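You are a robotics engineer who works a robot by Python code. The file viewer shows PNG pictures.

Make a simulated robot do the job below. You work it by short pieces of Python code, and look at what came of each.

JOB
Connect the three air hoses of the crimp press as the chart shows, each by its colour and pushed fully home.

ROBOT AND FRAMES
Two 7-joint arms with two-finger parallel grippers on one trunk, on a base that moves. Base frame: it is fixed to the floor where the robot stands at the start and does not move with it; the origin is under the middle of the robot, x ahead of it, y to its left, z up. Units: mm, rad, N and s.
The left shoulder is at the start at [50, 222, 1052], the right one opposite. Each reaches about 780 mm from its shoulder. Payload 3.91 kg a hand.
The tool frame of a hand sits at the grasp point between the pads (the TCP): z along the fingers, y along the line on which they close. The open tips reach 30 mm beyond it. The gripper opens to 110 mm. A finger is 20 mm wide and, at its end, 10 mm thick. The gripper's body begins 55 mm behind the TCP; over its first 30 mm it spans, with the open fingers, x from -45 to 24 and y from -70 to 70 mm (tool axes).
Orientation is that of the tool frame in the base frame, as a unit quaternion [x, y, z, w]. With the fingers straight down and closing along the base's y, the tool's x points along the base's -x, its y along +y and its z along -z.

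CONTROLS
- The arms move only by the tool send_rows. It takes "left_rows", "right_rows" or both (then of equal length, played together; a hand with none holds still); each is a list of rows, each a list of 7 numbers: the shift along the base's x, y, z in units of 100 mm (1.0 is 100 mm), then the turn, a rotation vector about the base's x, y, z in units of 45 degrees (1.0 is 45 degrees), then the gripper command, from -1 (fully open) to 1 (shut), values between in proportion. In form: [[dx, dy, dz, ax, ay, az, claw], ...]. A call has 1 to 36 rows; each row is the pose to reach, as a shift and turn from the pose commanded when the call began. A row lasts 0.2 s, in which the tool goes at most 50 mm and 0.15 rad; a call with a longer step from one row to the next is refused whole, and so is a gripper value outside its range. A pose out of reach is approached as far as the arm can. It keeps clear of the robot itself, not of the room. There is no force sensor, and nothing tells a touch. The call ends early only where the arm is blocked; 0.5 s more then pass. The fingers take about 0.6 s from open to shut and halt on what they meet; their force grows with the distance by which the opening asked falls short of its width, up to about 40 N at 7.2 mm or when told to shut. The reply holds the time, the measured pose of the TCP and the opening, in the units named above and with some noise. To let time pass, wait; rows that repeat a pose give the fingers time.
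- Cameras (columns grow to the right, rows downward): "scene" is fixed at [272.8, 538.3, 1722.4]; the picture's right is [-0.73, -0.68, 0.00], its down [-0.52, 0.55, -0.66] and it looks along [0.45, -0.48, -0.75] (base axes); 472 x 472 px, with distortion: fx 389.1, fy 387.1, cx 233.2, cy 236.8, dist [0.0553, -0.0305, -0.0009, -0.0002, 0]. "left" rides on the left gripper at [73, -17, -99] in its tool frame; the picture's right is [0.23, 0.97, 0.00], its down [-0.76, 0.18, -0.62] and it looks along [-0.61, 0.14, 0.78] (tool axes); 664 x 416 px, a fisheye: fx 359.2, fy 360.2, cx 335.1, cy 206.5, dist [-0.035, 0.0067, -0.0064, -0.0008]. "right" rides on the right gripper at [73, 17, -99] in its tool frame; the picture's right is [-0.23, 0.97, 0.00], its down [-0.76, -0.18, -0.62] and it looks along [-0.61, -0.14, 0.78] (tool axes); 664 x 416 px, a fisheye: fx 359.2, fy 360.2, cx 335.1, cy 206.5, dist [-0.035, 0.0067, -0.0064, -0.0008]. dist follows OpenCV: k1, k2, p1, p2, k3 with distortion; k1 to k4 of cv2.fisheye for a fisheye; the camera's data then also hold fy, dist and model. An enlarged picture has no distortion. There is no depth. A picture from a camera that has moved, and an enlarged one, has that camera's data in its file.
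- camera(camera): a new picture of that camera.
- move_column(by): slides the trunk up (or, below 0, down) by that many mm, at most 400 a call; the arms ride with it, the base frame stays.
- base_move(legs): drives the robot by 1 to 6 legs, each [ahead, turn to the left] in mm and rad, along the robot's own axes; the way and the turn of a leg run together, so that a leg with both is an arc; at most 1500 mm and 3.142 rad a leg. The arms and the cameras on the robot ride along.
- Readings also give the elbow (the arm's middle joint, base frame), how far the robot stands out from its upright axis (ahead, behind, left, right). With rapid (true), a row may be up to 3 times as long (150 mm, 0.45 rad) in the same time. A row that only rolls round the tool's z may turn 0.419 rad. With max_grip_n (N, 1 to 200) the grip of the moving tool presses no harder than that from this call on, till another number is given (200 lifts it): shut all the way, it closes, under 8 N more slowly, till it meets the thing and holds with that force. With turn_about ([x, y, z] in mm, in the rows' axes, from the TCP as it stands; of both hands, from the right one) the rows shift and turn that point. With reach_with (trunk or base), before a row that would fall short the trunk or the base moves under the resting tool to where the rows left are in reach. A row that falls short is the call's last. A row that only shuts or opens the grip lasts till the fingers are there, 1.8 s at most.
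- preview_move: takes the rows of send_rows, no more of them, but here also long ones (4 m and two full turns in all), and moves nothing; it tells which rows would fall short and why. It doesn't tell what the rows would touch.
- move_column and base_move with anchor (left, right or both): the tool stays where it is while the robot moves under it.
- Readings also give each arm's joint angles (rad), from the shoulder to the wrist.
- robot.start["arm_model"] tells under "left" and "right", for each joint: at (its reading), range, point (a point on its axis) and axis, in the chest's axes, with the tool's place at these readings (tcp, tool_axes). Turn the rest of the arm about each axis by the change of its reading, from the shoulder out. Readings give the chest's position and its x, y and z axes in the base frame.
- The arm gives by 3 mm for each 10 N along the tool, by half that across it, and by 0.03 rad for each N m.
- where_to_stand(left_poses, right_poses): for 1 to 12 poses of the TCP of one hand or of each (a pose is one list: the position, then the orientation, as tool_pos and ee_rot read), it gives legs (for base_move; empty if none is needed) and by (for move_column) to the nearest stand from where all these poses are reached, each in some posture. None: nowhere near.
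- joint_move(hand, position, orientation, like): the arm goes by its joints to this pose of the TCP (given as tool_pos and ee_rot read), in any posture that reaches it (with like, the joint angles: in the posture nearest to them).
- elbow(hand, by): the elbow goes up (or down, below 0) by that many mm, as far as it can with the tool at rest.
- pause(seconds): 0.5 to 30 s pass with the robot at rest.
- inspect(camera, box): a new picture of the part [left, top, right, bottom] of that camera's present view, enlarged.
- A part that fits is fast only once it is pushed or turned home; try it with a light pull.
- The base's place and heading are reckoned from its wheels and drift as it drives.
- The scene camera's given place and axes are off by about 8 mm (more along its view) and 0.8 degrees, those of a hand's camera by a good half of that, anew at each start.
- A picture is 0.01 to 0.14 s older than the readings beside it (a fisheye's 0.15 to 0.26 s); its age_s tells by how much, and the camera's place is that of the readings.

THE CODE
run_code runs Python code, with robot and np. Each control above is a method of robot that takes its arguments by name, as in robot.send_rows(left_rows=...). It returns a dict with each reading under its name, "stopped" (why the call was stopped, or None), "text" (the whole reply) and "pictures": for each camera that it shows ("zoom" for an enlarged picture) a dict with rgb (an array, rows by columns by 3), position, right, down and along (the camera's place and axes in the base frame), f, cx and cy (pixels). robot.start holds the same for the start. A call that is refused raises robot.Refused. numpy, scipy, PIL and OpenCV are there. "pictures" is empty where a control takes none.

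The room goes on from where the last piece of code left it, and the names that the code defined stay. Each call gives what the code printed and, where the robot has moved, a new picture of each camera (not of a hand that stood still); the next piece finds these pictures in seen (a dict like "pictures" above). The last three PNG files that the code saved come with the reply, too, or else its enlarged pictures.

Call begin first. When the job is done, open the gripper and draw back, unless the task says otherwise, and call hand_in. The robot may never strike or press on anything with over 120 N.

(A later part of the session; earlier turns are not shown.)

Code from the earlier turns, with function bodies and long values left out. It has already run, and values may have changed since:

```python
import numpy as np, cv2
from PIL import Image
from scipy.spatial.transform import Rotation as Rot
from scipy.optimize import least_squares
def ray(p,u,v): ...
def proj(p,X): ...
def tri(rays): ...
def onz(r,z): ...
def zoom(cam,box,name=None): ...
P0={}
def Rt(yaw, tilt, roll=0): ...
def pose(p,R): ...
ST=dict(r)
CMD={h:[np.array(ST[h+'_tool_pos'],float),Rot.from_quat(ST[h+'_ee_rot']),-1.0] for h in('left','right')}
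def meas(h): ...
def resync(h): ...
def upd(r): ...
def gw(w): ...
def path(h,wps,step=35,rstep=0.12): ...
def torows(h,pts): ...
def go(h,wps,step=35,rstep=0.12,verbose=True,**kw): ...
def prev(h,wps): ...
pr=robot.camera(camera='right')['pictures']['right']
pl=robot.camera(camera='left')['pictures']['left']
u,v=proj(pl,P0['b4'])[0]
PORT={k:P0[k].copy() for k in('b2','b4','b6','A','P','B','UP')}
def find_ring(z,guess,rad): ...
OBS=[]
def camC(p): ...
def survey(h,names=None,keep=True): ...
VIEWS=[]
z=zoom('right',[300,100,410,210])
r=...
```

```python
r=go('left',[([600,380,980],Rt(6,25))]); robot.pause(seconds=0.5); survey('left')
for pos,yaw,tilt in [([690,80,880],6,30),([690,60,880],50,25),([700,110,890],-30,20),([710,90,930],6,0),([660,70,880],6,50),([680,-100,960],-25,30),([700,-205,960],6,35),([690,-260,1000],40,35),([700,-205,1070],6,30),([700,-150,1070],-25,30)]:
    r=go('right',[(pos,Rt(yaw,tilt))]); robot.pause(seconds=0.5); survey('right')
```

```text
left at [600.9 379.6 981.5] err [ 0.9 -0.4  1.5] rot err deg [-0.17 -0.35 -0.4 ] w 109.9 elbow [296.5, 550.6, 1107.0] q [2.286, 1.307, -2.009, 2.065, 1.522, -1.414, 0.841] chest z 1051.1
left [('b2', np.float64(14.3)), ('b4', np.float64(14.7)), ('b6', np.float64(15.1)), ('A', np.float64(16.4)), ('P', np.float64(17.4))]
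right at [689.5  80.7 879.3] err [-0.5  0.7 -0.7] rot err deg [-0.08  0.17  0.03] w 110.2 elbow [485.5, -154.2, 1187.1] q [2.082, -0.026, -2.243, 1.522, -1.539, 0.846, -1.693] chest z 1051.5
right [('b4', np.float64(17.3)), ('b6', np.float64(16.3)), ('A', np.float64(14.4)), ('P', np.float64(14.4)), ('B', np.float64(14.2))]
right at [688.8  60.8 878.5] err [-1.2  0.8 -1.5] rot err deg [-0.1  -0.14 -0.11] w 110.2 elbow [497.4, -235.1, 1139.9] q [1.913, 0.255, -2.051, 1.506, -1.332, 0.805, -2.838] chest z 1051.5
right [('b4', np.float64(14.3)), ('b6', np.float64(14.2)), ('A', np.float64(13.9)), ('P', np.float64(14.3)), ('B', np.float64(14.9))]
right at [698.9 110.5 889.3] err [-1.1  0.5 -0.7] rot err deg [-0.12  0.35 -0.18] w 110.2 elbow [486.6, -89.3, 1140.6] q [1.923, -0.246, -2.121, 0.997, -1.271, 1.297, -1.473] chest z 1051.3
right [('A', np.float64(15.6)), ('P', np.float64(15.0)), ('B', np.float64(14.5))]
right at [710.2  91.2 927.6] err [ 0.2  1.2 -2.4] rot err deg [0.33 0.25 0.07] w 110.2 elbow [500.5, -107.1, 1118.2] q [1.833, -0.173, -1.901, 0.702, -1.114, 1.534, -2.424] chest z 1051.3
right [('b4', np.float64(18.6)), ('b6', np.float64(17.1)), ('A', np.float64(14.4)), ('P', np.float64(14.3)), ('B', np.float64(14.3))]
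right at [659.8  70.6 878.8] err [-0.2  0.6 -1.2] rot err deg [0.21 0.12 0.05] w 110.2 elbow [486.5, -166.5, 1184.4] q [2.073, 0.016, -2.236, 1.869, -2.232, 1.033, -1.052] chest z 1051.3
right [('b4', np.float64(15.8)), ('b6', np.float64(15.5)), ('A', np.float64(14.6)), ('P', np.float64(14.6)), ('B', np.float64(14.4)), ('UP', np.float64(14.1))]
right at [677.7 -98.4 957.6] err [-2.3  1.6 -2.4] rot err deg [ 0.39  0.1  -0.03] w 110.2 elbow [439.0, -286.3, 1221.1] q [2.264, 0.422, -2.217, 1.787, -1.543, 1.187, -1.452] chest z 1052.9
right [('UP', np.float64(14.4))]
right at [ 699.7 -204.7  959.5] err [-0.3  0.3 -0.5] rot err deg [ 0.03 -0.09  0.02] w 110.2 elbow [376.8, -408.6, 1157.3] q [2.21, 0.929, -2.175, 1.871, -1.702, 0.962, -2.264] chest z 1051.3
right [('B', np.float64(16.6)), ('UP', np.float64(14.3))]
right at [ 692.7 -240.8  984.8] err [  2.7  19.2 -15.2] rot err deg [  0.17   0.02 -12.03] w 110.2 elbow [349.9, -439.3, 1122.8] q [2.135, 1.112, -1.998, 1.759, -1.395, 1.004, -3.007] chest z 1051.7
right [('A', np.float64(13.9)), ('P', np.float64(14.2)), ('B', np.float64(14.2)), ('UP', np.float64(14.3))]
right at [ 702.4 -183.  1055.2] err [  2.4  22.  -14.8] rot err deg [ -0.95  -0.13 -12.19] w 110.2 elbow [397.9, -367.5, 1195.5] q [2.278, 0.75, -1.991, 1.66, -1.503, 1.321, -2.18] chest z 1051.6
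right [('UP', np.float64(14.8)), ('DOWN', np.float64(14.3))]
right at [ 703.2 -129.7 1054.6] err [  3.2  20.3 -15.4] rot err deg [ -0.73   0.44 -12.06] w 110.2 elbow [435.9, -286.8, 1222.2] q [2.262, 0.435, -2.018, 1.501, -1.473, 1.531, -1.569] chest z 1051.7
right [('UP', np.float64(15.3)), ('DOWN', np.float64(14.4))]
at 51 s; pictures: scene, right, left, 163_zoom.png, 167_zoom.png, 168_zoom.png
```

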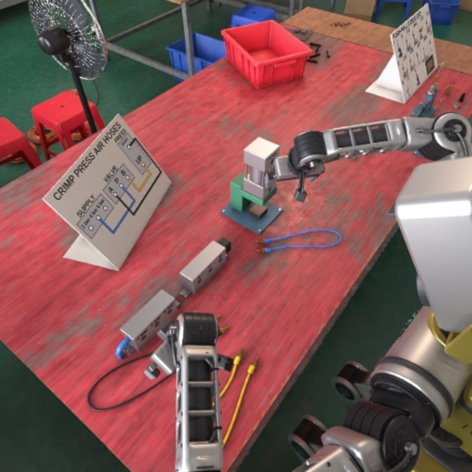

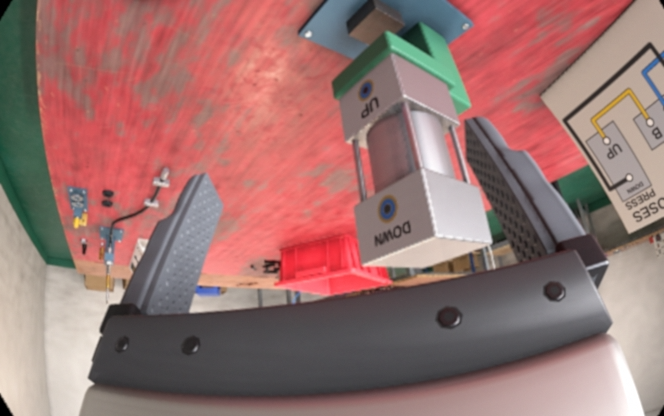

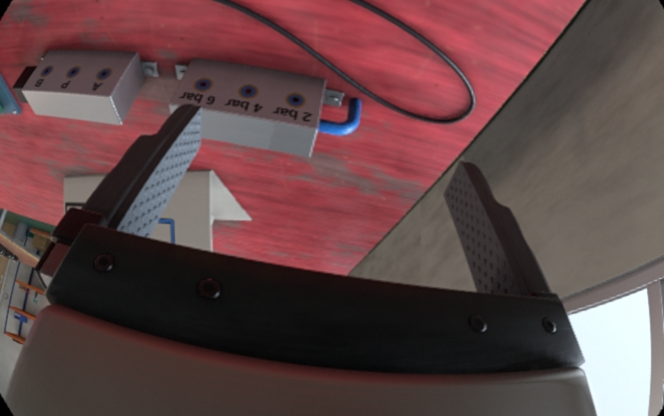

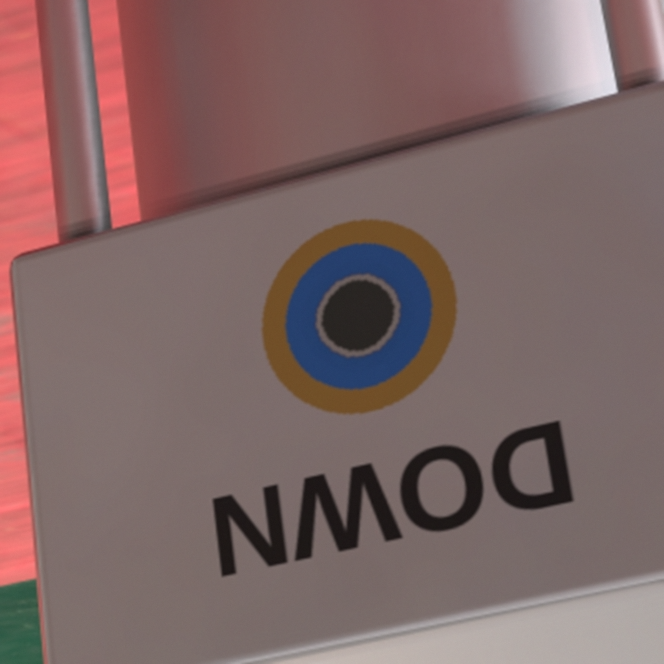

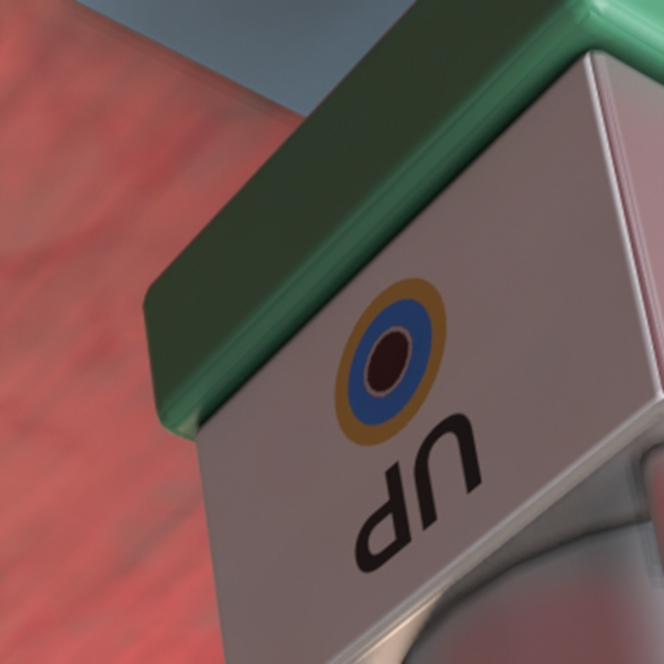

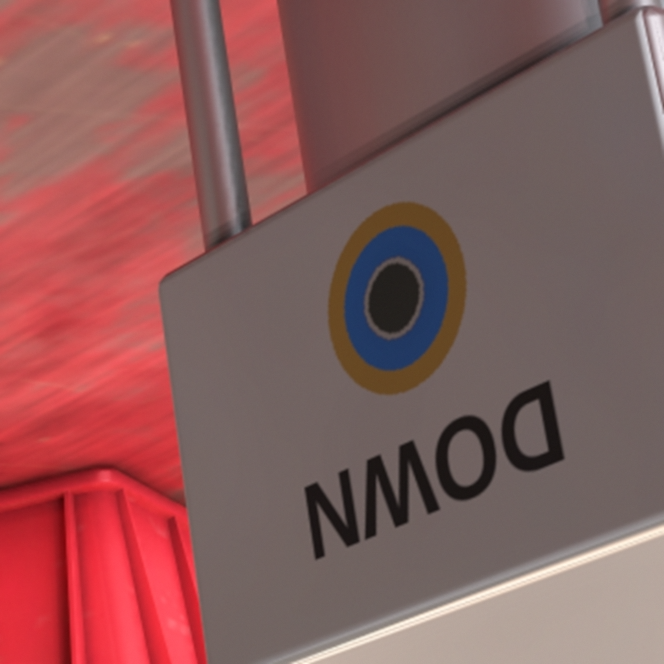

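```python
resync('right')
_go=go
class Short(Exception): pass
def go(h,wps,step=35,rstep=0.12,verbose=True,tol=7,**kw):
    pts=path(h,wps,step,rstep)
    while pts:
        ch,pts=pts[:36],pts[36:]
        r=robot.send_rows(**{h+'_rows':torows(h,ch)},**kw); upd(r)
        CMD[h]=[ch[-1][0].copy(),ch[-1][1],ch[-1][2]]
        p,R=meas(h); e=np.linalg.norm(p-CMD[h][0]); ea=np.degrees((R*CMD[h][1].inv()).magnitude())
        if r['stopped'] or e>tol or ea>3 or 'short' in r['text']:
            print(r['text']); print('err',p-CMD[h][0],ea); resync(h); raise Short(str(r['stopped']))
    if verbose: print(h,'at',p,'err',p-CMD[h][0],'rot',np.degrees((R*CMD[h][1].inv()).as_rotvec()),'w',ST[h+'_width'],'elbow',ST[h+'_elbow'],'q',ST[h+'_joint angles'])
    return r
names=list(PORT)
def bundle(sp=0.7,sr=0.12,verbose=True):
    nv=len(VIEWS)
    def unpack(x):
        cal={'left':x[0:6],'right':x[6:12]}; X=x[12:12+3*len(names)].reshape(-1,3); V=x[12+3*len(names):].reshape(nv,6); return cal,X,V
    def res(x):
        cal,X,V=unpack(x); out=[]
        for ob in OBS:
            c=cal[ob['h']]; v=V[ob['view']]; tcp=VIEWS[ob['view']]['pose'][0]
            Rv=Rot.from_rotvec(np.radians(v[3:]))
            o=ob['o']+ob['C']@c[:3]; d=ob['C']@Rot.from_rotvec(np.radians(c[3:])).apply(ob['dc'])
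            o=tcp+Rv.apply(o-tcp)+v[:3]; d=Rv.apply(d)
            w=X[names.index(ob['n'])]-o
            out.append(np.cross(w/np.linalg.norm(w),d)/0.0005)
        out=np.concatenate(out)
        return np.concatenate([out,(V[:,:3]/sp).ravel(),(V[:,3:]/sr).ravel(),x[0:3]/3,x[6:9]/3,x[3:6]/0.4,x[9:12]/0.4])
    x0=np.concatenate([np.zeros(12),np.concatenate([PORT[n] for n in names]),np.zeros(6*nv)])
    s=least_squares(res,x0)
    cal,X,V=unpack(s.x); sd=np.sqrt(np.diag(np.linalg.inv(s.jac.T@s.jac)))
    if verbose:
        print('cost',s.cost,'n',len(OBS),'rms obs',np.sqrt(np.mean(s.fun[:3*len(OBS)]**2)))
        print(cal,sd[:12])
        for i,n in enumerate(names): print(n,X[i],sd[12+3*i:15+3*i])
        print(V)
    return cal,dict(zip(names,X)),V
CAL,PX,V=bundle()
```

```text
cost 16.567271070095554 n 73 rms obs 0.1349622166977012
{'left': array([ 0.32,  1.24,  1.39, -0.15, -0.01, -0.24]), 'right': array([ 0.71, -3.85, -1.1 , -0.15,  0.06,  0.19])} [1.03 0.98 0.9  0.14 0.15 0.11 0.87 0.94 0.67 0.13 0.12 0.1 ]
b2 [759.31 371.05 799.34] [0.64 0.76 0.92]
b4 [764.07 323.37 799.37] [0.58 0.7  0.9 ]
b6 [768.82 275.85 799.43] [0.53 0.66 0.88]
A [781.25 153.28 799.47] [0.5  0.64 0.86]
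P [786.14 105.67 799.41] [0.51 0.66 0.86]
B [791.06  58.11 799.35] [0.54 0.68 0.87]
UP [ 817.55 -192.77  900.93] [0.76 0.77 1.06]
DOWN [ 817.45 -192.72 1011.19] [1.02 0.88 1.03]
[[ 0.56 -0.84 -0.61 -0.02  0.02 -0.03]
 [-0.86 -1.17  0.39 -0.02  0.02  0.04]
 [-0.55 -0.21 -0.73 -0.05  0.06 -0.  ]
 [ 0.58 -0.13  0.22 -0.05 -0.04  0.03]
 [-0.25  0.68  0.84  0.04 -0.03  0.08]
 [ 0.09  0.3   0.58  0.03 -0.03 -0.07]
 [ 0.06  0.05 -0.53 -0.02  0.03  0.04]
 [-0.29 -0.18  0.18 -0.    0.01 -0.06]
 [ 0.68  0.39 -0.28 -0.05 -0.02 -0.  ]
 [-0.29  0.84 -0.55  0.02  0.04 -0.03]
 [-0.17  0.49  0.03  0.01  0.01  0.02]
 [ 0.18 -0.43  0.72  0.02 -0.04  0.01]
 [ 0.31 -0.05 -0.17 -0.   -0.   -0.07]
 [-0.03 -0.06  0.02 -0.   -0.   -0.01]
 [ 0.01  0.11 -0.29  0.02  0.01 -0.02]
 [-0.29  0.02 -0.19  0.01  0.04  0.03]
 [ 0.56  0.25  0.3   0.02 -0.07  0.02]
 [-0.28 -0.08  0.07 -0.01  0.03 -0.01]]
at 51 s; pictures: none, as the robot has not moved
```

```python
PORT.update(PX)
def fix(p,h):
    q=dict(p); 
    # correction is in the frame of the hand's own (unzoomed) camera
    C0=FIXC[h]; c=CAL[h]
    Rw=C0@Rot.from_rotvec(np.radians(c[3:])).as_matrix()@C0.T
    q['position']=np.array(p['position'])+C0@c[:3]
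    for k in('right','down','along'): q[k]=Rw@np.array(p[k])
    return q
FIXC={}
def cam(h,name=None):
    p=robot.camera(camera=h)['pictures'][h]; FIXC[h]=camC(p)
    if name: Image.fromarray(p['rgb']).save(name)
    return fix(p,h)
def look(h,X,half=35,name=None):
    p=cam(h); X=np.array(X,float); dist=np.linalg.norm(X-p['position']); u,v=proj(p,X)[0]; hw=max(20,360*half/dist)
    z=zoom(h,[max(0,u-hw),max(0,v-hw),min(664,u+hw),min(416,v+hw)],name)
    return fix(z,h)
go('right',[([500,-220,1090],Rt(6,10))])
q=np.array(ST['right_joint angles']); like=q.copy(); like[4]+=np.pi; like[5]*=-1; like[6]+=np.pi
print(like)
p,R=CMD['right'][:2]
r=robot.joint_move(hand='right',position=list(map(float,p)),orientation=list(map(float,R.as_quat())),like=list(map(float,like))); upd(r); print(r['text']); resync('right')
```

```text
right at [ 498.8 -221.  1091.3] err [-1.2 -1.   1.3] rot [-0.1   0.    0.43] w 110.2 elbow [304.6, -437.6, 1166.7] q [2.513, 1.124, -1.813, 2.051, -1.056, 1.806, -2.299]
[ 2.51  1.12 -1.81  2.05  2.09 -1.81  0.84]
clock: 57.9
left_tool_pos: [600.9, 379.5, 981.5]
left_ee_rot: [-0.05, 0.974, 0.01, 0.219]
left_width: 109.9
left_joint angles: [2.286, 1.309, -2.014, 2.066, 1.517, -1.41, 0.845]
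left_elbow: [295.7, 548.4, 1108.1]
right_tool_pos: [499.4, -220.3, 1090.2]
right_ee_rot: [-0.051, 0.995, 0.005, 0.087]
right_width: 110.2
right_joint angles: [2.47, 1.133, -1.763, 2.053, 2.075, -1.822, 0.857]
right_elbow: [310.4, -439.9, 1160.3]
trunk travel left (down, up): [-294.0, 189.0]
robot x, y, heading: [169.9, 46.4, -0.004]
stands out: [459.0, 293.0, 571.0, 549.0]
chest position: [169.3, 43.8, 1051.2]
chest axes: [[1.0, -0.0011, 0.0], [0.0011, 1.0, 0.0001], [-0.0001, -0.0001, 1.0]]
at 58 s; pictures: scene, right
```

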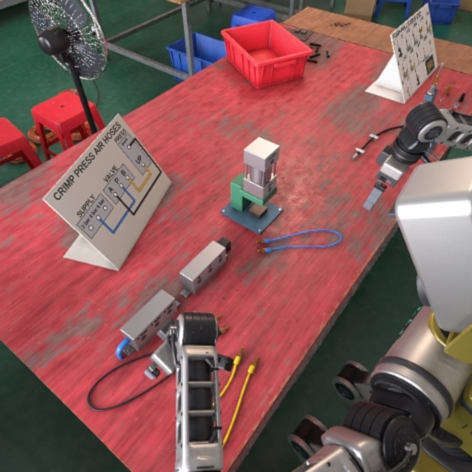

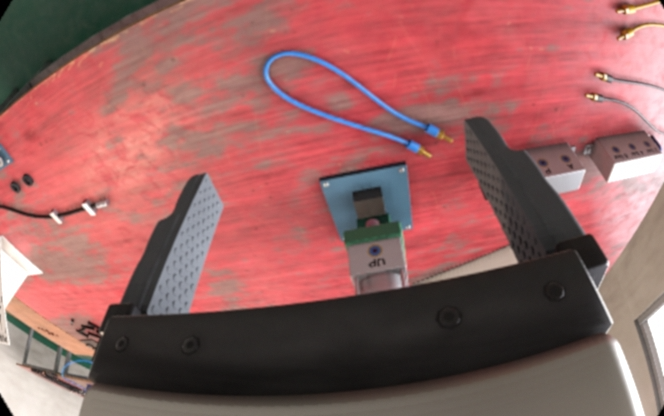

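```python
go('right',[([640,-150,950],Rt(6,10)),([715,-100,870],Rt(6,0),gw(110))]); robot.pause(seconds=0.5)
za=look('right',[745,-90,775],50,'a.png'); fa=cam('right'); za2=look('right',[815,-170,830],100,'c.png')
go('right',[([690,-110,900],Rt(30,10)),([680,-150,860],Rt(55,25))]); robot.pause(seconds=0.5)
zb=look('right',[745,-90,775],50,'b.png'); fb=cam('right')
```

```text
right at [715.3 -99.  868.7] err [ 0.3  1.  -1.3] rot [ 0.   -0.   -0.04] w 110.2 elbow [496.2, -279.6, 1099.1] q [1.768, 0.412, -1.897, 1.216, 1.827, -1.407, 0.648]
right at [ 681.2 -151.3  859.6] err [ 1.2 -1.3 -0.4] rot [ 0.02 -0.14  0.26] w 110.2 elbow [418.6, -400.4, 1072.4] q [1.7, 0.908, -1.815, 1.691, 1.73, -0.991, -0.232]
at 64 s; pictures: scene, right, a.png, c.png, b.png
```

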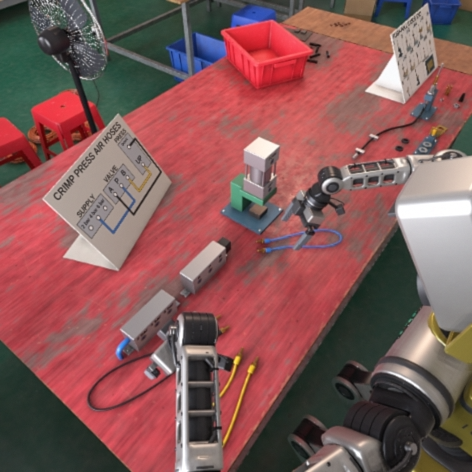

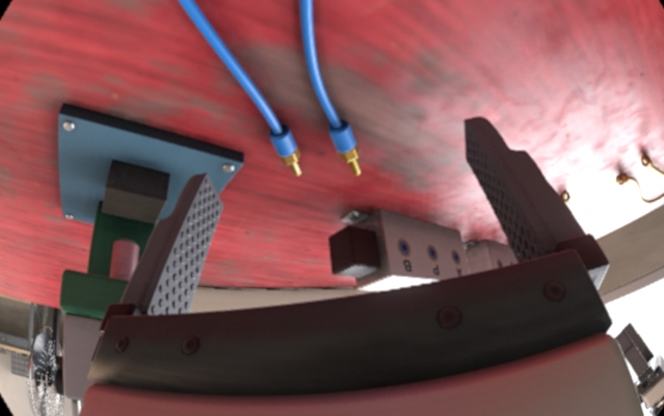

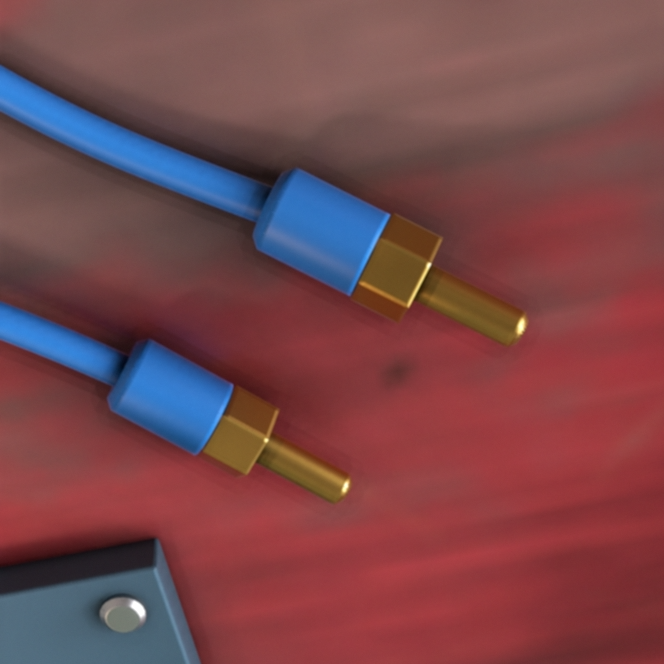

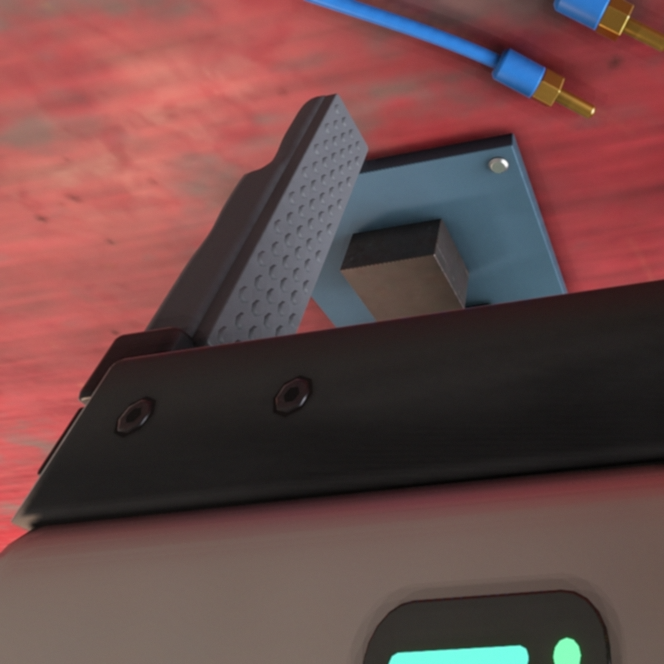

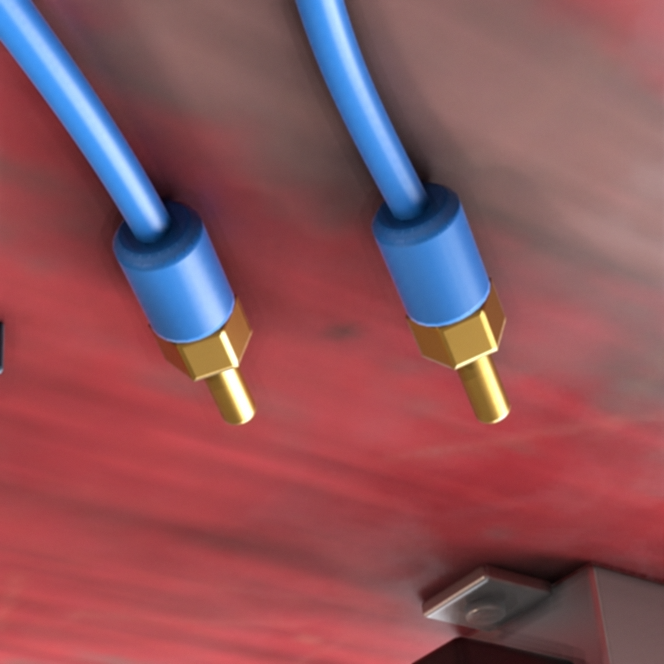

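```python
T=lambda *a: tri([ray(*x) for x in a])
t1=T((za,342,489),(zb,240,412)); b1=T((za,128,375),(zb,152,232)); t2=T((za,517,329),(zb,493,412)); b2=T((za,274,208),(zb,408,210))
for x in(t1,b1,t2,b2): print(x)
for t,b in((t1,b1),(t2,b2)):
    d=t[0]-b[0]; print(np.linalg.norm(d),np.degrees(np.arctan2(d[1],d[0])),np.degrees(np.arcsin(d[2]/np.linalg.norm(d))))
print('stain',T((za,396,373),(zb,338,331)))
z0=(t2[0][2]+b2[0][2])/2
W=lambda u,v,z=z0:onz(ray(za,u,v),z)
print('sleeve dia',np.linalg.norm(W(390,214)-W(352,294)),'stem dia',np.linalg.norm(W(480,287)-W(463,322)))
print('sleeve len',np.linalg.norm(W(298,167)-W(390,214)),'hex len',np.linalg.norm(W(392,212)-W(442,236)),'hex w',np.linalg.norm(W(442,236)-W(400,321)),'stem',np.linalg.norm(W(421,279)-W(520,330)))
print('hose dia',np.linalg.norm(W(235,172)-W(222,208)))
print('plate corner',T((za,157,540),(fb,243,153)), T((za,154,566),(fb,243,163)))
print('green corner top',T((fb,63,271),(seen['scene'],272,196)))
```

```text
(array([772.8 , -89.02, 772.37]), [0.7598035837860021, 0.759803583786082])
(array([ 748.99, -123.58,  765.72]), [0.755050672761141, 0.7550506727608434])
(array([741.86, -59.28, 777.97]), [0.6934217536942009, 0.6934217536945916])
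(array([722.7 , -95.45, 765.16]), [0.5776352174157318, 0.5776352174153737])
42.49484017112457 55.44096666567621 9.009053055607962
42.88858365426595 62.09186337912444 17.37952052176138
stain (array([758.63, -77.49, 758.9 ]), [0.6330791354981581, 0.6330791354982135])
sleeve dia 14.422428542035254 stem dia 6.541352007351318
sleeve len 16.17891690570103 hex len 8.971198208549248 hex w 15.653582919021273 stem 19.218955219174
hose dia 6.031200081103662
plate corner (array([ 790.11, -125.81,  758.62]), [0.6118407909601741, 0.6118407909602374]) (array([ 789.31, -125.81,  767.91]), [0.5641244800042656, 0.5641244800042098])
green corner top (array([ 818.83, -230.62,  857.1 ]), [4.629154683089068, 4.629154683089079])
at 64 s; pictures: none, as the robot has not moved
```

```python
CT={}
for h in('left','right'):
    os_=[];Rs=[]
    for i,v in enumerate(VIEWS):
        ob=[o for o in OBS if o['view']==i]
        if v['h']!=h or not ob: continue
        p,R=v['pose']; os_.append(R.inv().apply(ob[0]['o']-p)); Rs.append(R.inv()*Rot.from_matrix(ob[0]['C']))
    CT[h]=(np.mean(os_,0),Rot.concatenate(Rs).mean()); print(h,CT[h][0],np.std(os_,0),CT[h][1].as_matrix())
def toolpose(h,p):
    # tool pose that belongs to a corrected, unzoomed picture p of that hand
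    c=CAL[h]; C0=Rot.from_matrix(camC(p))*Rot.from_rotvec(np.radians(c[3:])).inv()
    R=C0*CT[h][1].inv(); o=p['position']-C0.apply(c[:3]); return o-R.apply(CT[h][0]),R
def totool(z,tp):
    p,R=tp; q=dict(z); q['position']=R.inv().apply(z['position']-p)
    for k in('right','down','along'): q[k]=R.inv().apply(z[k])
    return q
def ony(r,y):
    o,d=r;return o+d*(y-o[1])/d[1]
tp=toolpose('right',cam('right')); print(tp[0],meas('right')[0])
f1=totool(fix(zoom('right',[150,150,250,250],'a.png'),'right'),tp)
f2=totool(fix(zoom('right',[440,100,540,200],'b.png'),'right'),tp)
```

```text
left [ 73.83 -17.13 -98.21] [0.46 0.65 1.14] [[ 0.23 -0.76 -0.61]
 [ 0.97  0.18  0.14]
 [-0.   -0.62  0.78]]
right [ 73.21  16.33 -98.05] [0.62 0.96 0.84] [[-0.23 -0.76 -0.61]
 [ 0.97 -0.18 -0.14]
 [-0.   -0.62  0.78]]
[ 679.05 -150.41  858.71] [ 681.2 -151.3  859.6]
at 64 s; pictures: a.png, b.png
```

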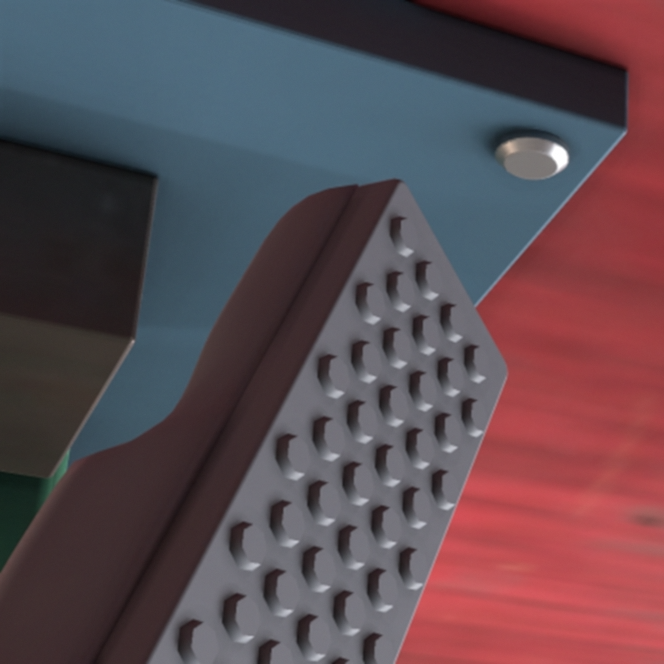

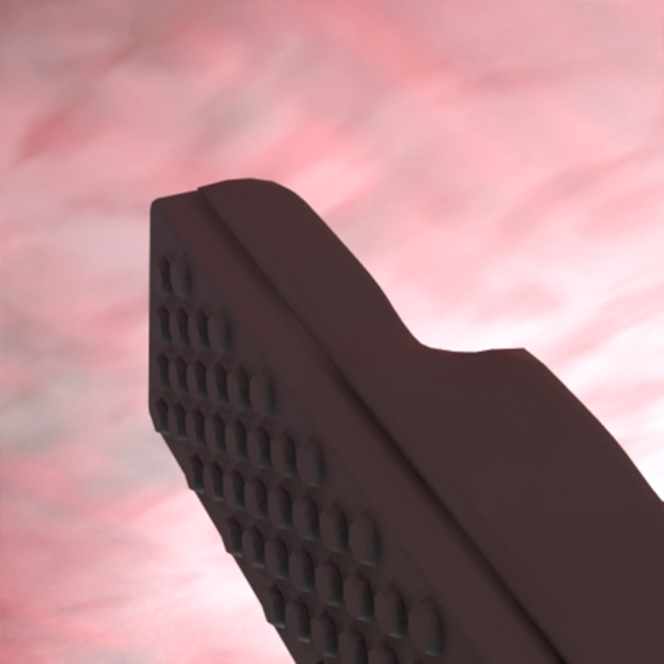

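```python
CT['left']=(np.array([73.3,-17.0,-98.6]),CT['left'][1]); CT['right']=(np.array([73.3,17.0,-98.6]),CT['right'][1])
tp=toolpose('right',cam('right'))
f1=totool(fix(zoom('right',[150,150,250,250]),'right'),tp)
f2=totool(fix(zoom('right',[440,100,540,200]),'right'),tp)
for y in(55,56.5):
    print([ony(ray(f1,*uv),-y) for uv in[(401,180),(508,372),(148,660),(395,660)]])
    print([ony(ray(f2,*uv),y) for uv in[(152,201),(149,412),(500,660)]])
go('left',[([620,260,930],Rt(-30,10)),([600,225,860],Rt(-20,0))]); robot.pause(seconds=0.5)
zk_a=look('left',[655,205,768],50,'a.png'); zy_a=look('left',[535,230,768],50,'b.png'); cam('left','c.png');
```

```text
[array([  9.08, -55.  ,  29.65]), array([-10.16, -55.  ,  29.58]), array([  9.09, -55.  , -19.85]), array([-10.23, -55.  ,  -2.34])]
[array([12.09, 55.  , 24.08]), array([-6.35, 55.  , 24.43]), array([ 13.31,  55.  , -30.8 ])]
[array([  7.7 , -56.5 ,  32.23]), array([-11.93, -56.5 ,  32.16]), array([  7.71, -56.5 , -18.27]), array([-12.01, -56.5 ,  -0.41])]
[array([ 9.43, 56.5 , 29.06]), array([-9.77, 56.5 , 29.43]), array([ 10.7 ,  56.5 , -28.07])]
left at [599.9 225.2 860.8] err [-0.1  0.2  0.8] rot [0.13 0.09 0.08] w 109.9 elbow [440.3, 451.3, 1133.5] q [1.972, 0.721, -2.087, 1.855, 1.799, -1.265, 0.677]
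at 67 s; pictures: scene, left, a.png, b.png, c.png
```

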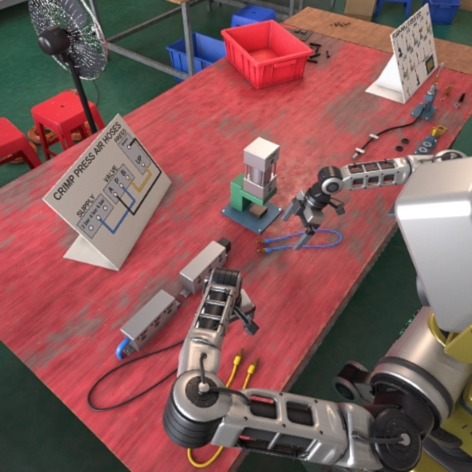

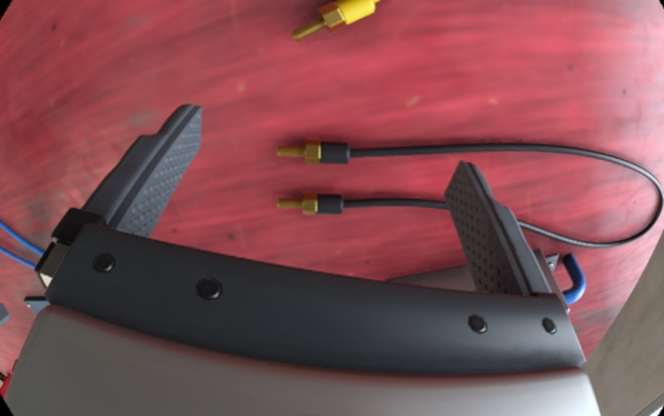

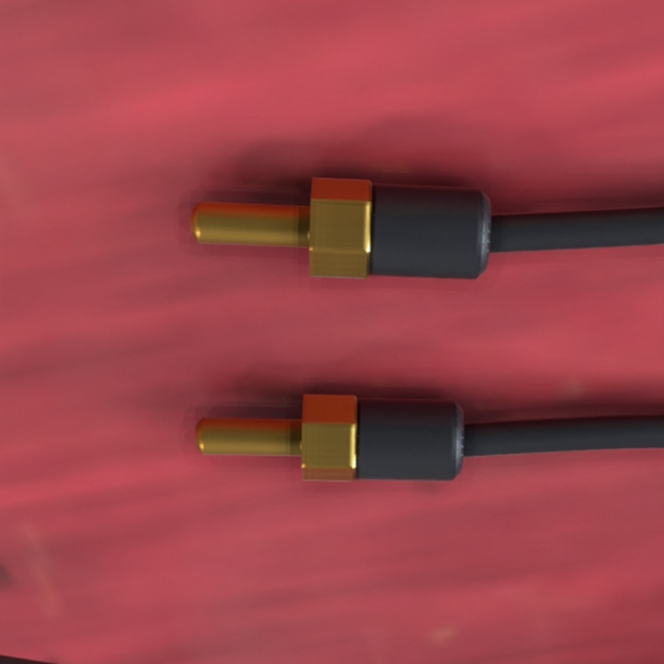

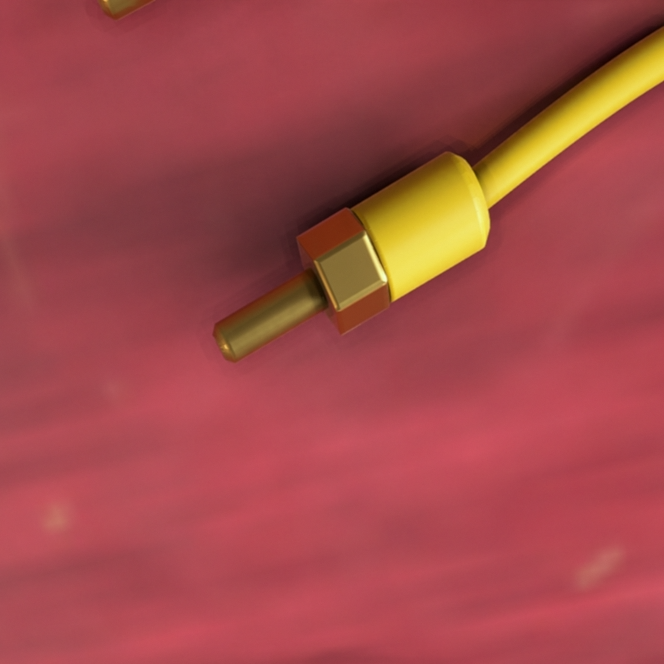

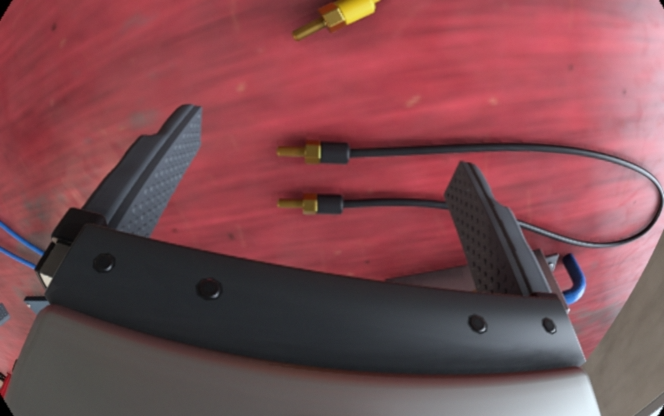

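```python
TZ=759.0
def grasp_pose(Bk,Tp,theta,s=11.0,clear=1.2,gzmin=22,yaw=None):
    Bk=np.array(Bk,float);Tp=np.array(Tp,float); a=(Tp-Bk)/np.linalg.norm(Tp-Bk)
    if yaw is None: yaw=np.degrees(np.arctan2(a[1],a[0]))
    G=Bk+s*a; R=Rt(yaw,theta); t=np.radians(theta)
    gz=max(gzmin,30-(G[2]-TZ-clear-10*abs(np.sin(t)))/np.cos(t))
    print('yaw',round(yaw,1),'pitch',round(np.degrees(np.arcsin(a[2])),1),'G',G,'gz',round(gz,1))
    return G-R.apply([0,0,gz]),R
def mark(z,pts,name,col=(0,255,0)):
    im=z['rgb'].copy()
    for X in pts:
        u,v=proj(z,X)[0]; cv2.drawMarker(im,(int(round(u)),int(round(v))),col,cv2.MARKER_CROSS,12,1)
    Image.fromarray(im).save(name)
go('left',[([560,380,950],Rt(-20,15))])
pg,Rg=grasp_pose(b2[0],t2[0],25)
go('right',[(pg+[0,0,60],Rg,gw(32)),(pg+[0,0,22],Rg)]); robot.pause(seconds=0.5)
z=look('right',pg+Rg.apply([0,0,25])-[0,0,-10],40); tp=toolpose('right',cam('right'))
mark(z,[b2[0],t2[0],b1[0],t1[0]]+[tp[0]+tp[1].apply([x,y,30]) for x in(-10,10) for y in(-16,16)],'a.png'); print(tp[0]-pg)
```

```text
left at [560.5 379.8 950.1] err [ 0.5 -0.2  0.1] rot [-0.09  0.19 -0.24] w 109.9 elbow [276.0, 558.0, 1090.5] q [2.264, 1.401, -2.032, 2.073, 1.7, -1.464, 0.307]
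yaw 62.1 pitch 17.4 G [727.61 -86.17 768.44] gz 25.6
right at [722.9 -95.8 813.5] err [ 0.34 -0.08 -0.12] rot [0.02 0.19 0.22] w 32.2 elbow [467.2, -345.1, 1050.0] q [1.578, 0.653, -1.798, 1.408, 1.789, -0.948, -0.412]
[ 1.02 -0.39 20.14]
at 70 s; pictures: scene, right, left, a.png
```

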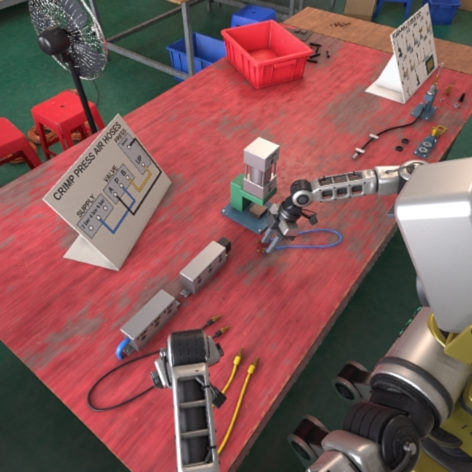

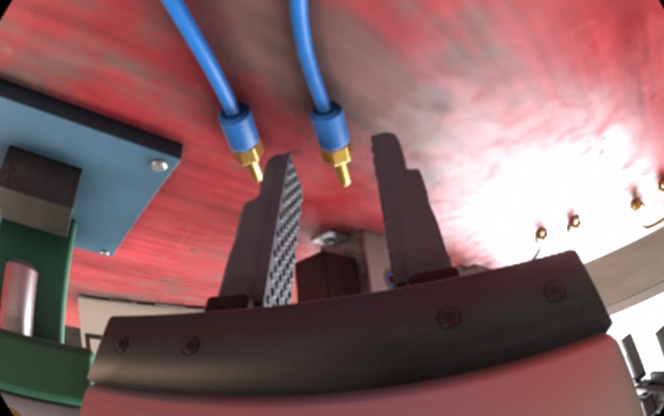

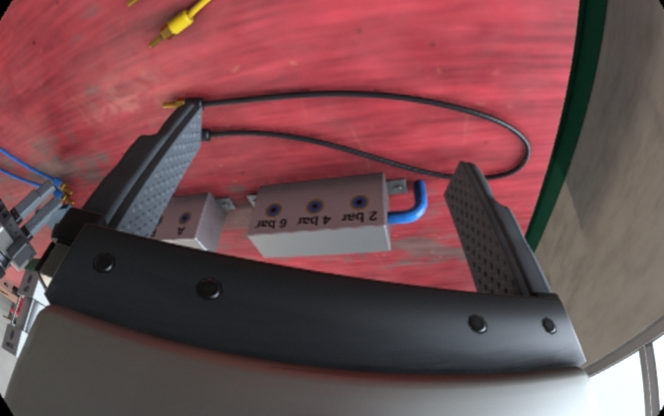

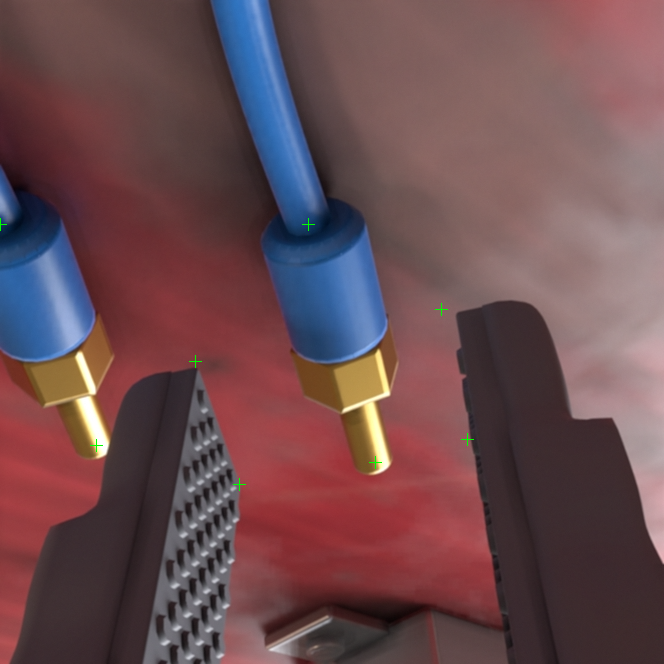

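```python
go('right',[(pg+[0,0,8],Rg),(pg,Rg)],step=10)
look('right',pg+Rg.apply([0,0,25]),35,'a.png')
go('right',[(None,None,1.0)],max_grip_n=200); robot.pause(seconds=0.5)
look('right',pg+Rg.apply([0,0,25]),35,'b.png')
go('right',[(pg+[0,0,40],Rg)],step=15)
look('right',pg+[0,0,40]+Rg.apply([0,0,25]),35,'c.png');
```

```text
right at [722.7 -96.1 791.9] err [ 0.14 -0.38  0.28] rot [0.02 0.19 0.22] w 32.1 elbow [466.0, -339.5, 1036.6] q [1.532, 0.642, -1.801, 1.388, 1.768, -0.913, -0.422]
right at [722.8 -95.9 791.9] err [ 0.24 -0.18  0.28] rot [-0.13  0.23  0.21] w 13.5 elbow [466.0, -339.5, 1036.6] q [1.532, 0.644, -1.801, 1.389, 1.766, -0.913, -0.421]
right at [723.1 -95.2 831.1] err [ 0.54  0.52 -0.52] rot [-0.13  0.23  0.21] w 13.5 elbow [465.0, -345.6, 1058.6] q [1.628, 0.656, -1.812, 1.421, 1.82, -0.972, -0.403]
at 73 s; pictures: scene, right, a.png, b.png, c.png
```

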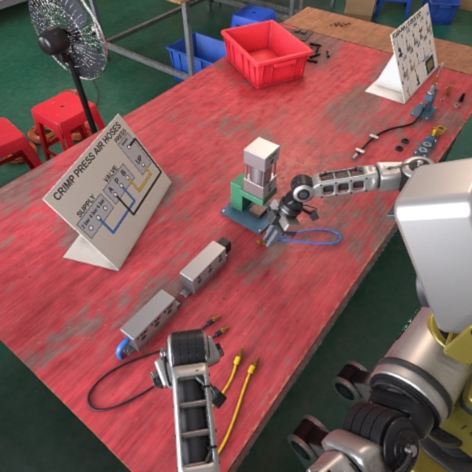

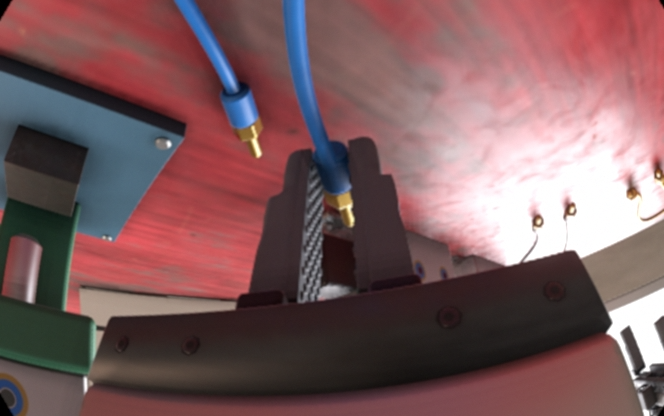

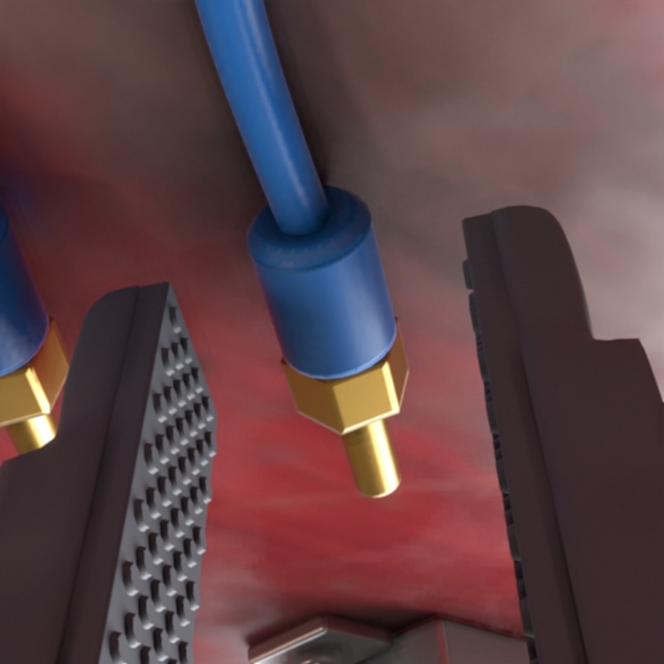

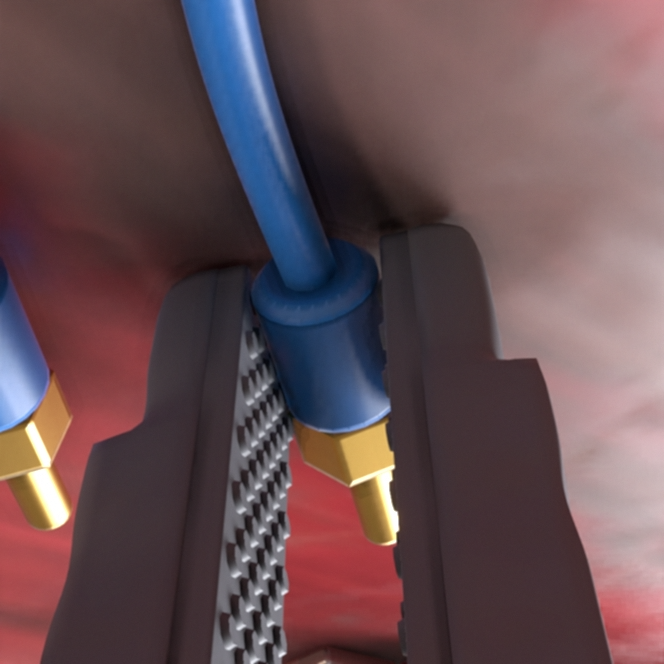

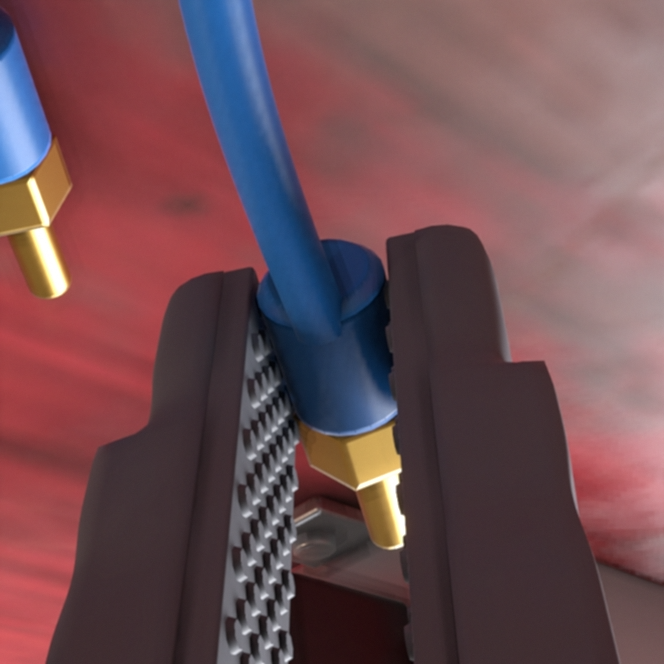

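```python
robot.pause(seconds=0.5)
look('right',pg+[0,0,40]+Rg.apply([0,0,25]),35,'a.png'); zoom('scene',[225,185,355,275],'b.png');
```

```text
at 74 s; pictures: scene, a.png, b.png
```

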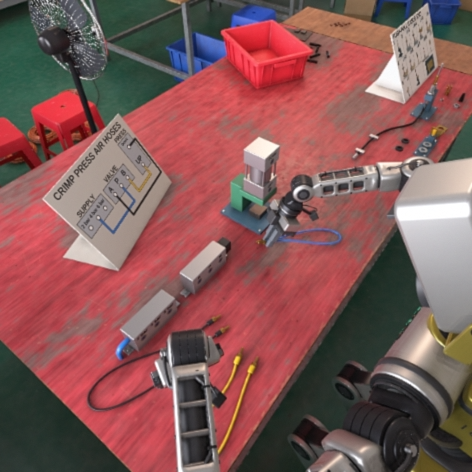

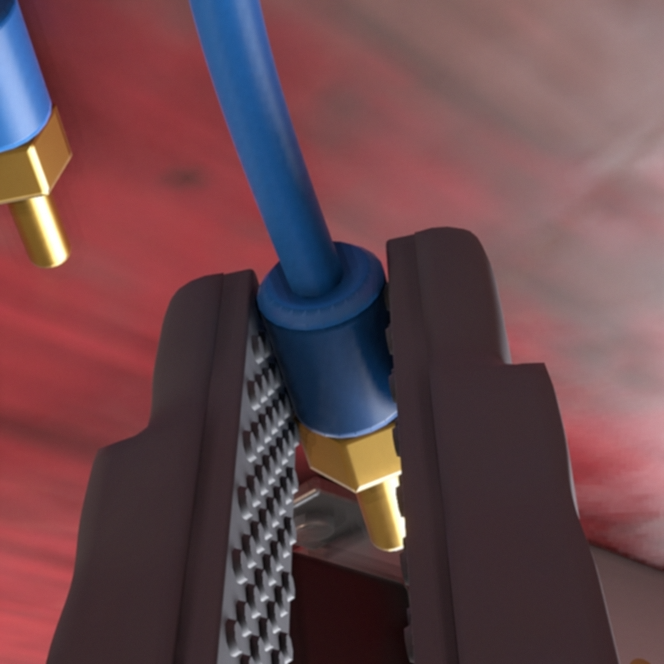

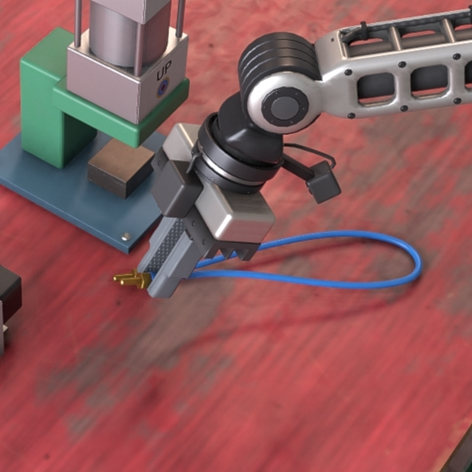

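```python
def at(G,yaw,theta,gz=25.6):
    R=Rt(yaw,theta); return np.array(G,float)-R.apply([0,0,gz]),R
go('right',[at([690,0,800],58,25),at([670,105,795],45,25)],step=20); robot.pause(seconds=0.7)
zoom('scene',[170,180,370,380],'b.png');
```

```text
right at [663.2  98.  818.1] err [ 0.85  0.65 -0.1 ] rot [-0.26 -0.23 -0.04] w 13.5 elbow [513.7, -221.8, 1072.3] q [1.695, 0.199, -1.911, 1.539, 1.435, -0.897, 0.642]
at 77 s; pictures: scene, right, b.png
```

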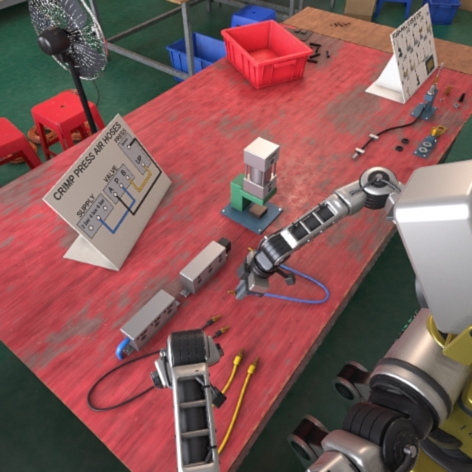

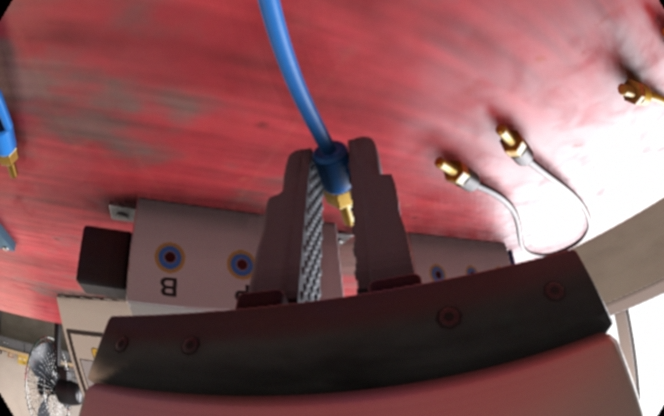

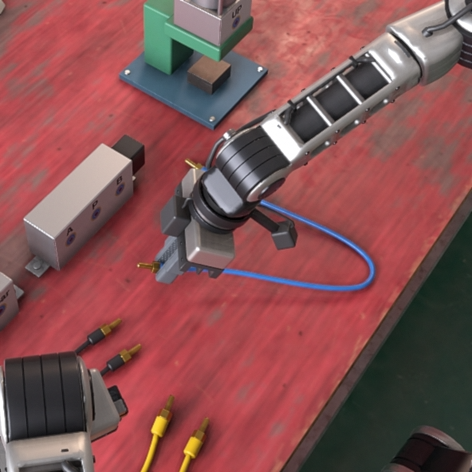

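```python
go('right',[at([665,125,790],40,25),at([665,125,770],40,25)],step=12)
go('right',[(None,None,gw(18)),(None,None,gw(24)),(None,None,gw(32))]); robot.pause(seconds=0.5)
go('right',[at([665,125,800],40,25)],step=10)
go('right',[at([690,30,860],10,0)+(gw(110),)]); robot.pause(seconds=0.7)
zoom('scene',[170,180,370,380],'b.png');
```

```text
right at [657.  117.1 793.9] err [ 0.29 -0.95  0.7 ] rot [-0.12 -0.15  0.24] w 13.5 elbow [516.3, -194.4, 1063.1] q [1.646, 0.117, -1.934, 1.499, 1.344, -0.897, 0.812]
right at [657.4 117.5 793.8] err [ 0.69 -0.55  0.6 ] rot [-0.12 -0.15  0.24] w 32.4 elbow [516.3, -194.4, 1063.1] q [1.646, 0.115, -1.934, 1.496, 1.344, -0.899, 0.81]
right at [655.3 118.6 823.3] err [-1.41  0.55  0.1 ] rot [-0.14 -0.16  0.35] w 32.4 elbow [511.6, -198.1, 1076.8] q [1.702, 0.127, -1.904, 1.518, 1.401, -0.935, 0.792]
right at [690.3  29.8 885.2] err [ 0.3 -0.2 -0.4] rot [0.08 0.35 0.21] w 109.4 elbow [511.3, -193.4, 1100.6] q [1.77, 0.119, -1.82, 1.121, 1.854, -1.459, 0.78]
at 83 s; pictures: scene, right, b.png
```

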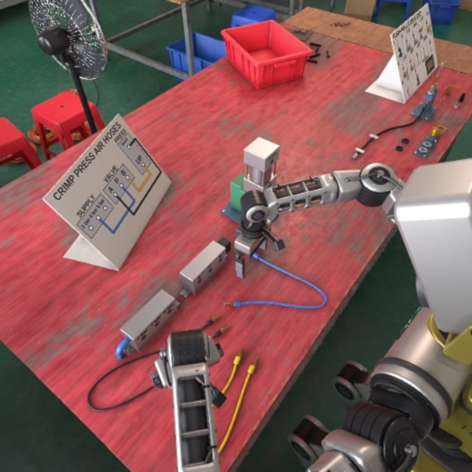

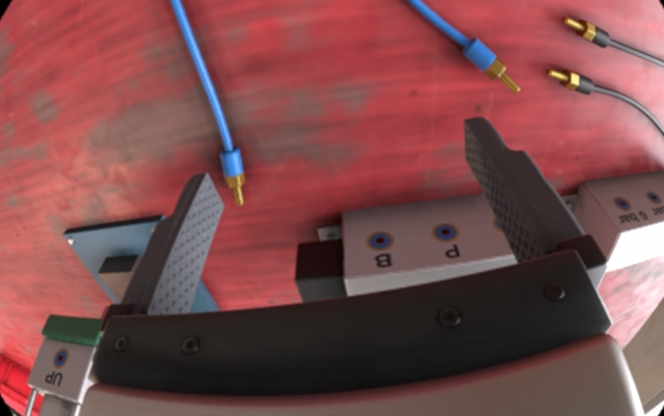

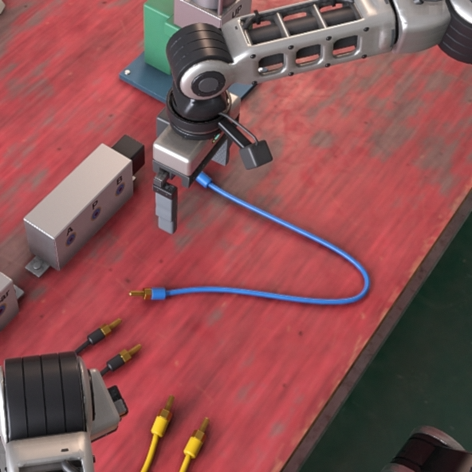

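```python
za=look('right',[675,135,768],30,'a.png'); z1a=look('right',[755,-50,768],30)
go('right',[at([640,-180,920],10,15)])
go('left',[at([620,220,880],0,10),at([670,140,830],-10,0)]); robot.pause(seconds=0.7)
zb=look('left',[675,135,768],30,'b.png'); Image.fromarray(z1a['rgb']).save('c.png')
```

```text
right at [ 635.1 -179.4  945.1] err [1.63 1.75 0.37] rot [0.05 0.01 0.19] w 109.4 elbow [397.1, -407.0, 1121.6] q [2.023, 0.93, -1.855, 1.883, 1.672, -1.377, 0.754]
left at [671.2 139.8 857.1] err [ 1.2 -0.2  1.5] rot [-0.21  0.25 -0.1 ] w 109.9 elbow [496.2, 360.0, 1117.8] q [1.848, 0.372, -1.998, 1.424, 1.89, -1.3, 0.777]
at 88 s; pictures: scene, right, left, a.png, b.png, c.png
```

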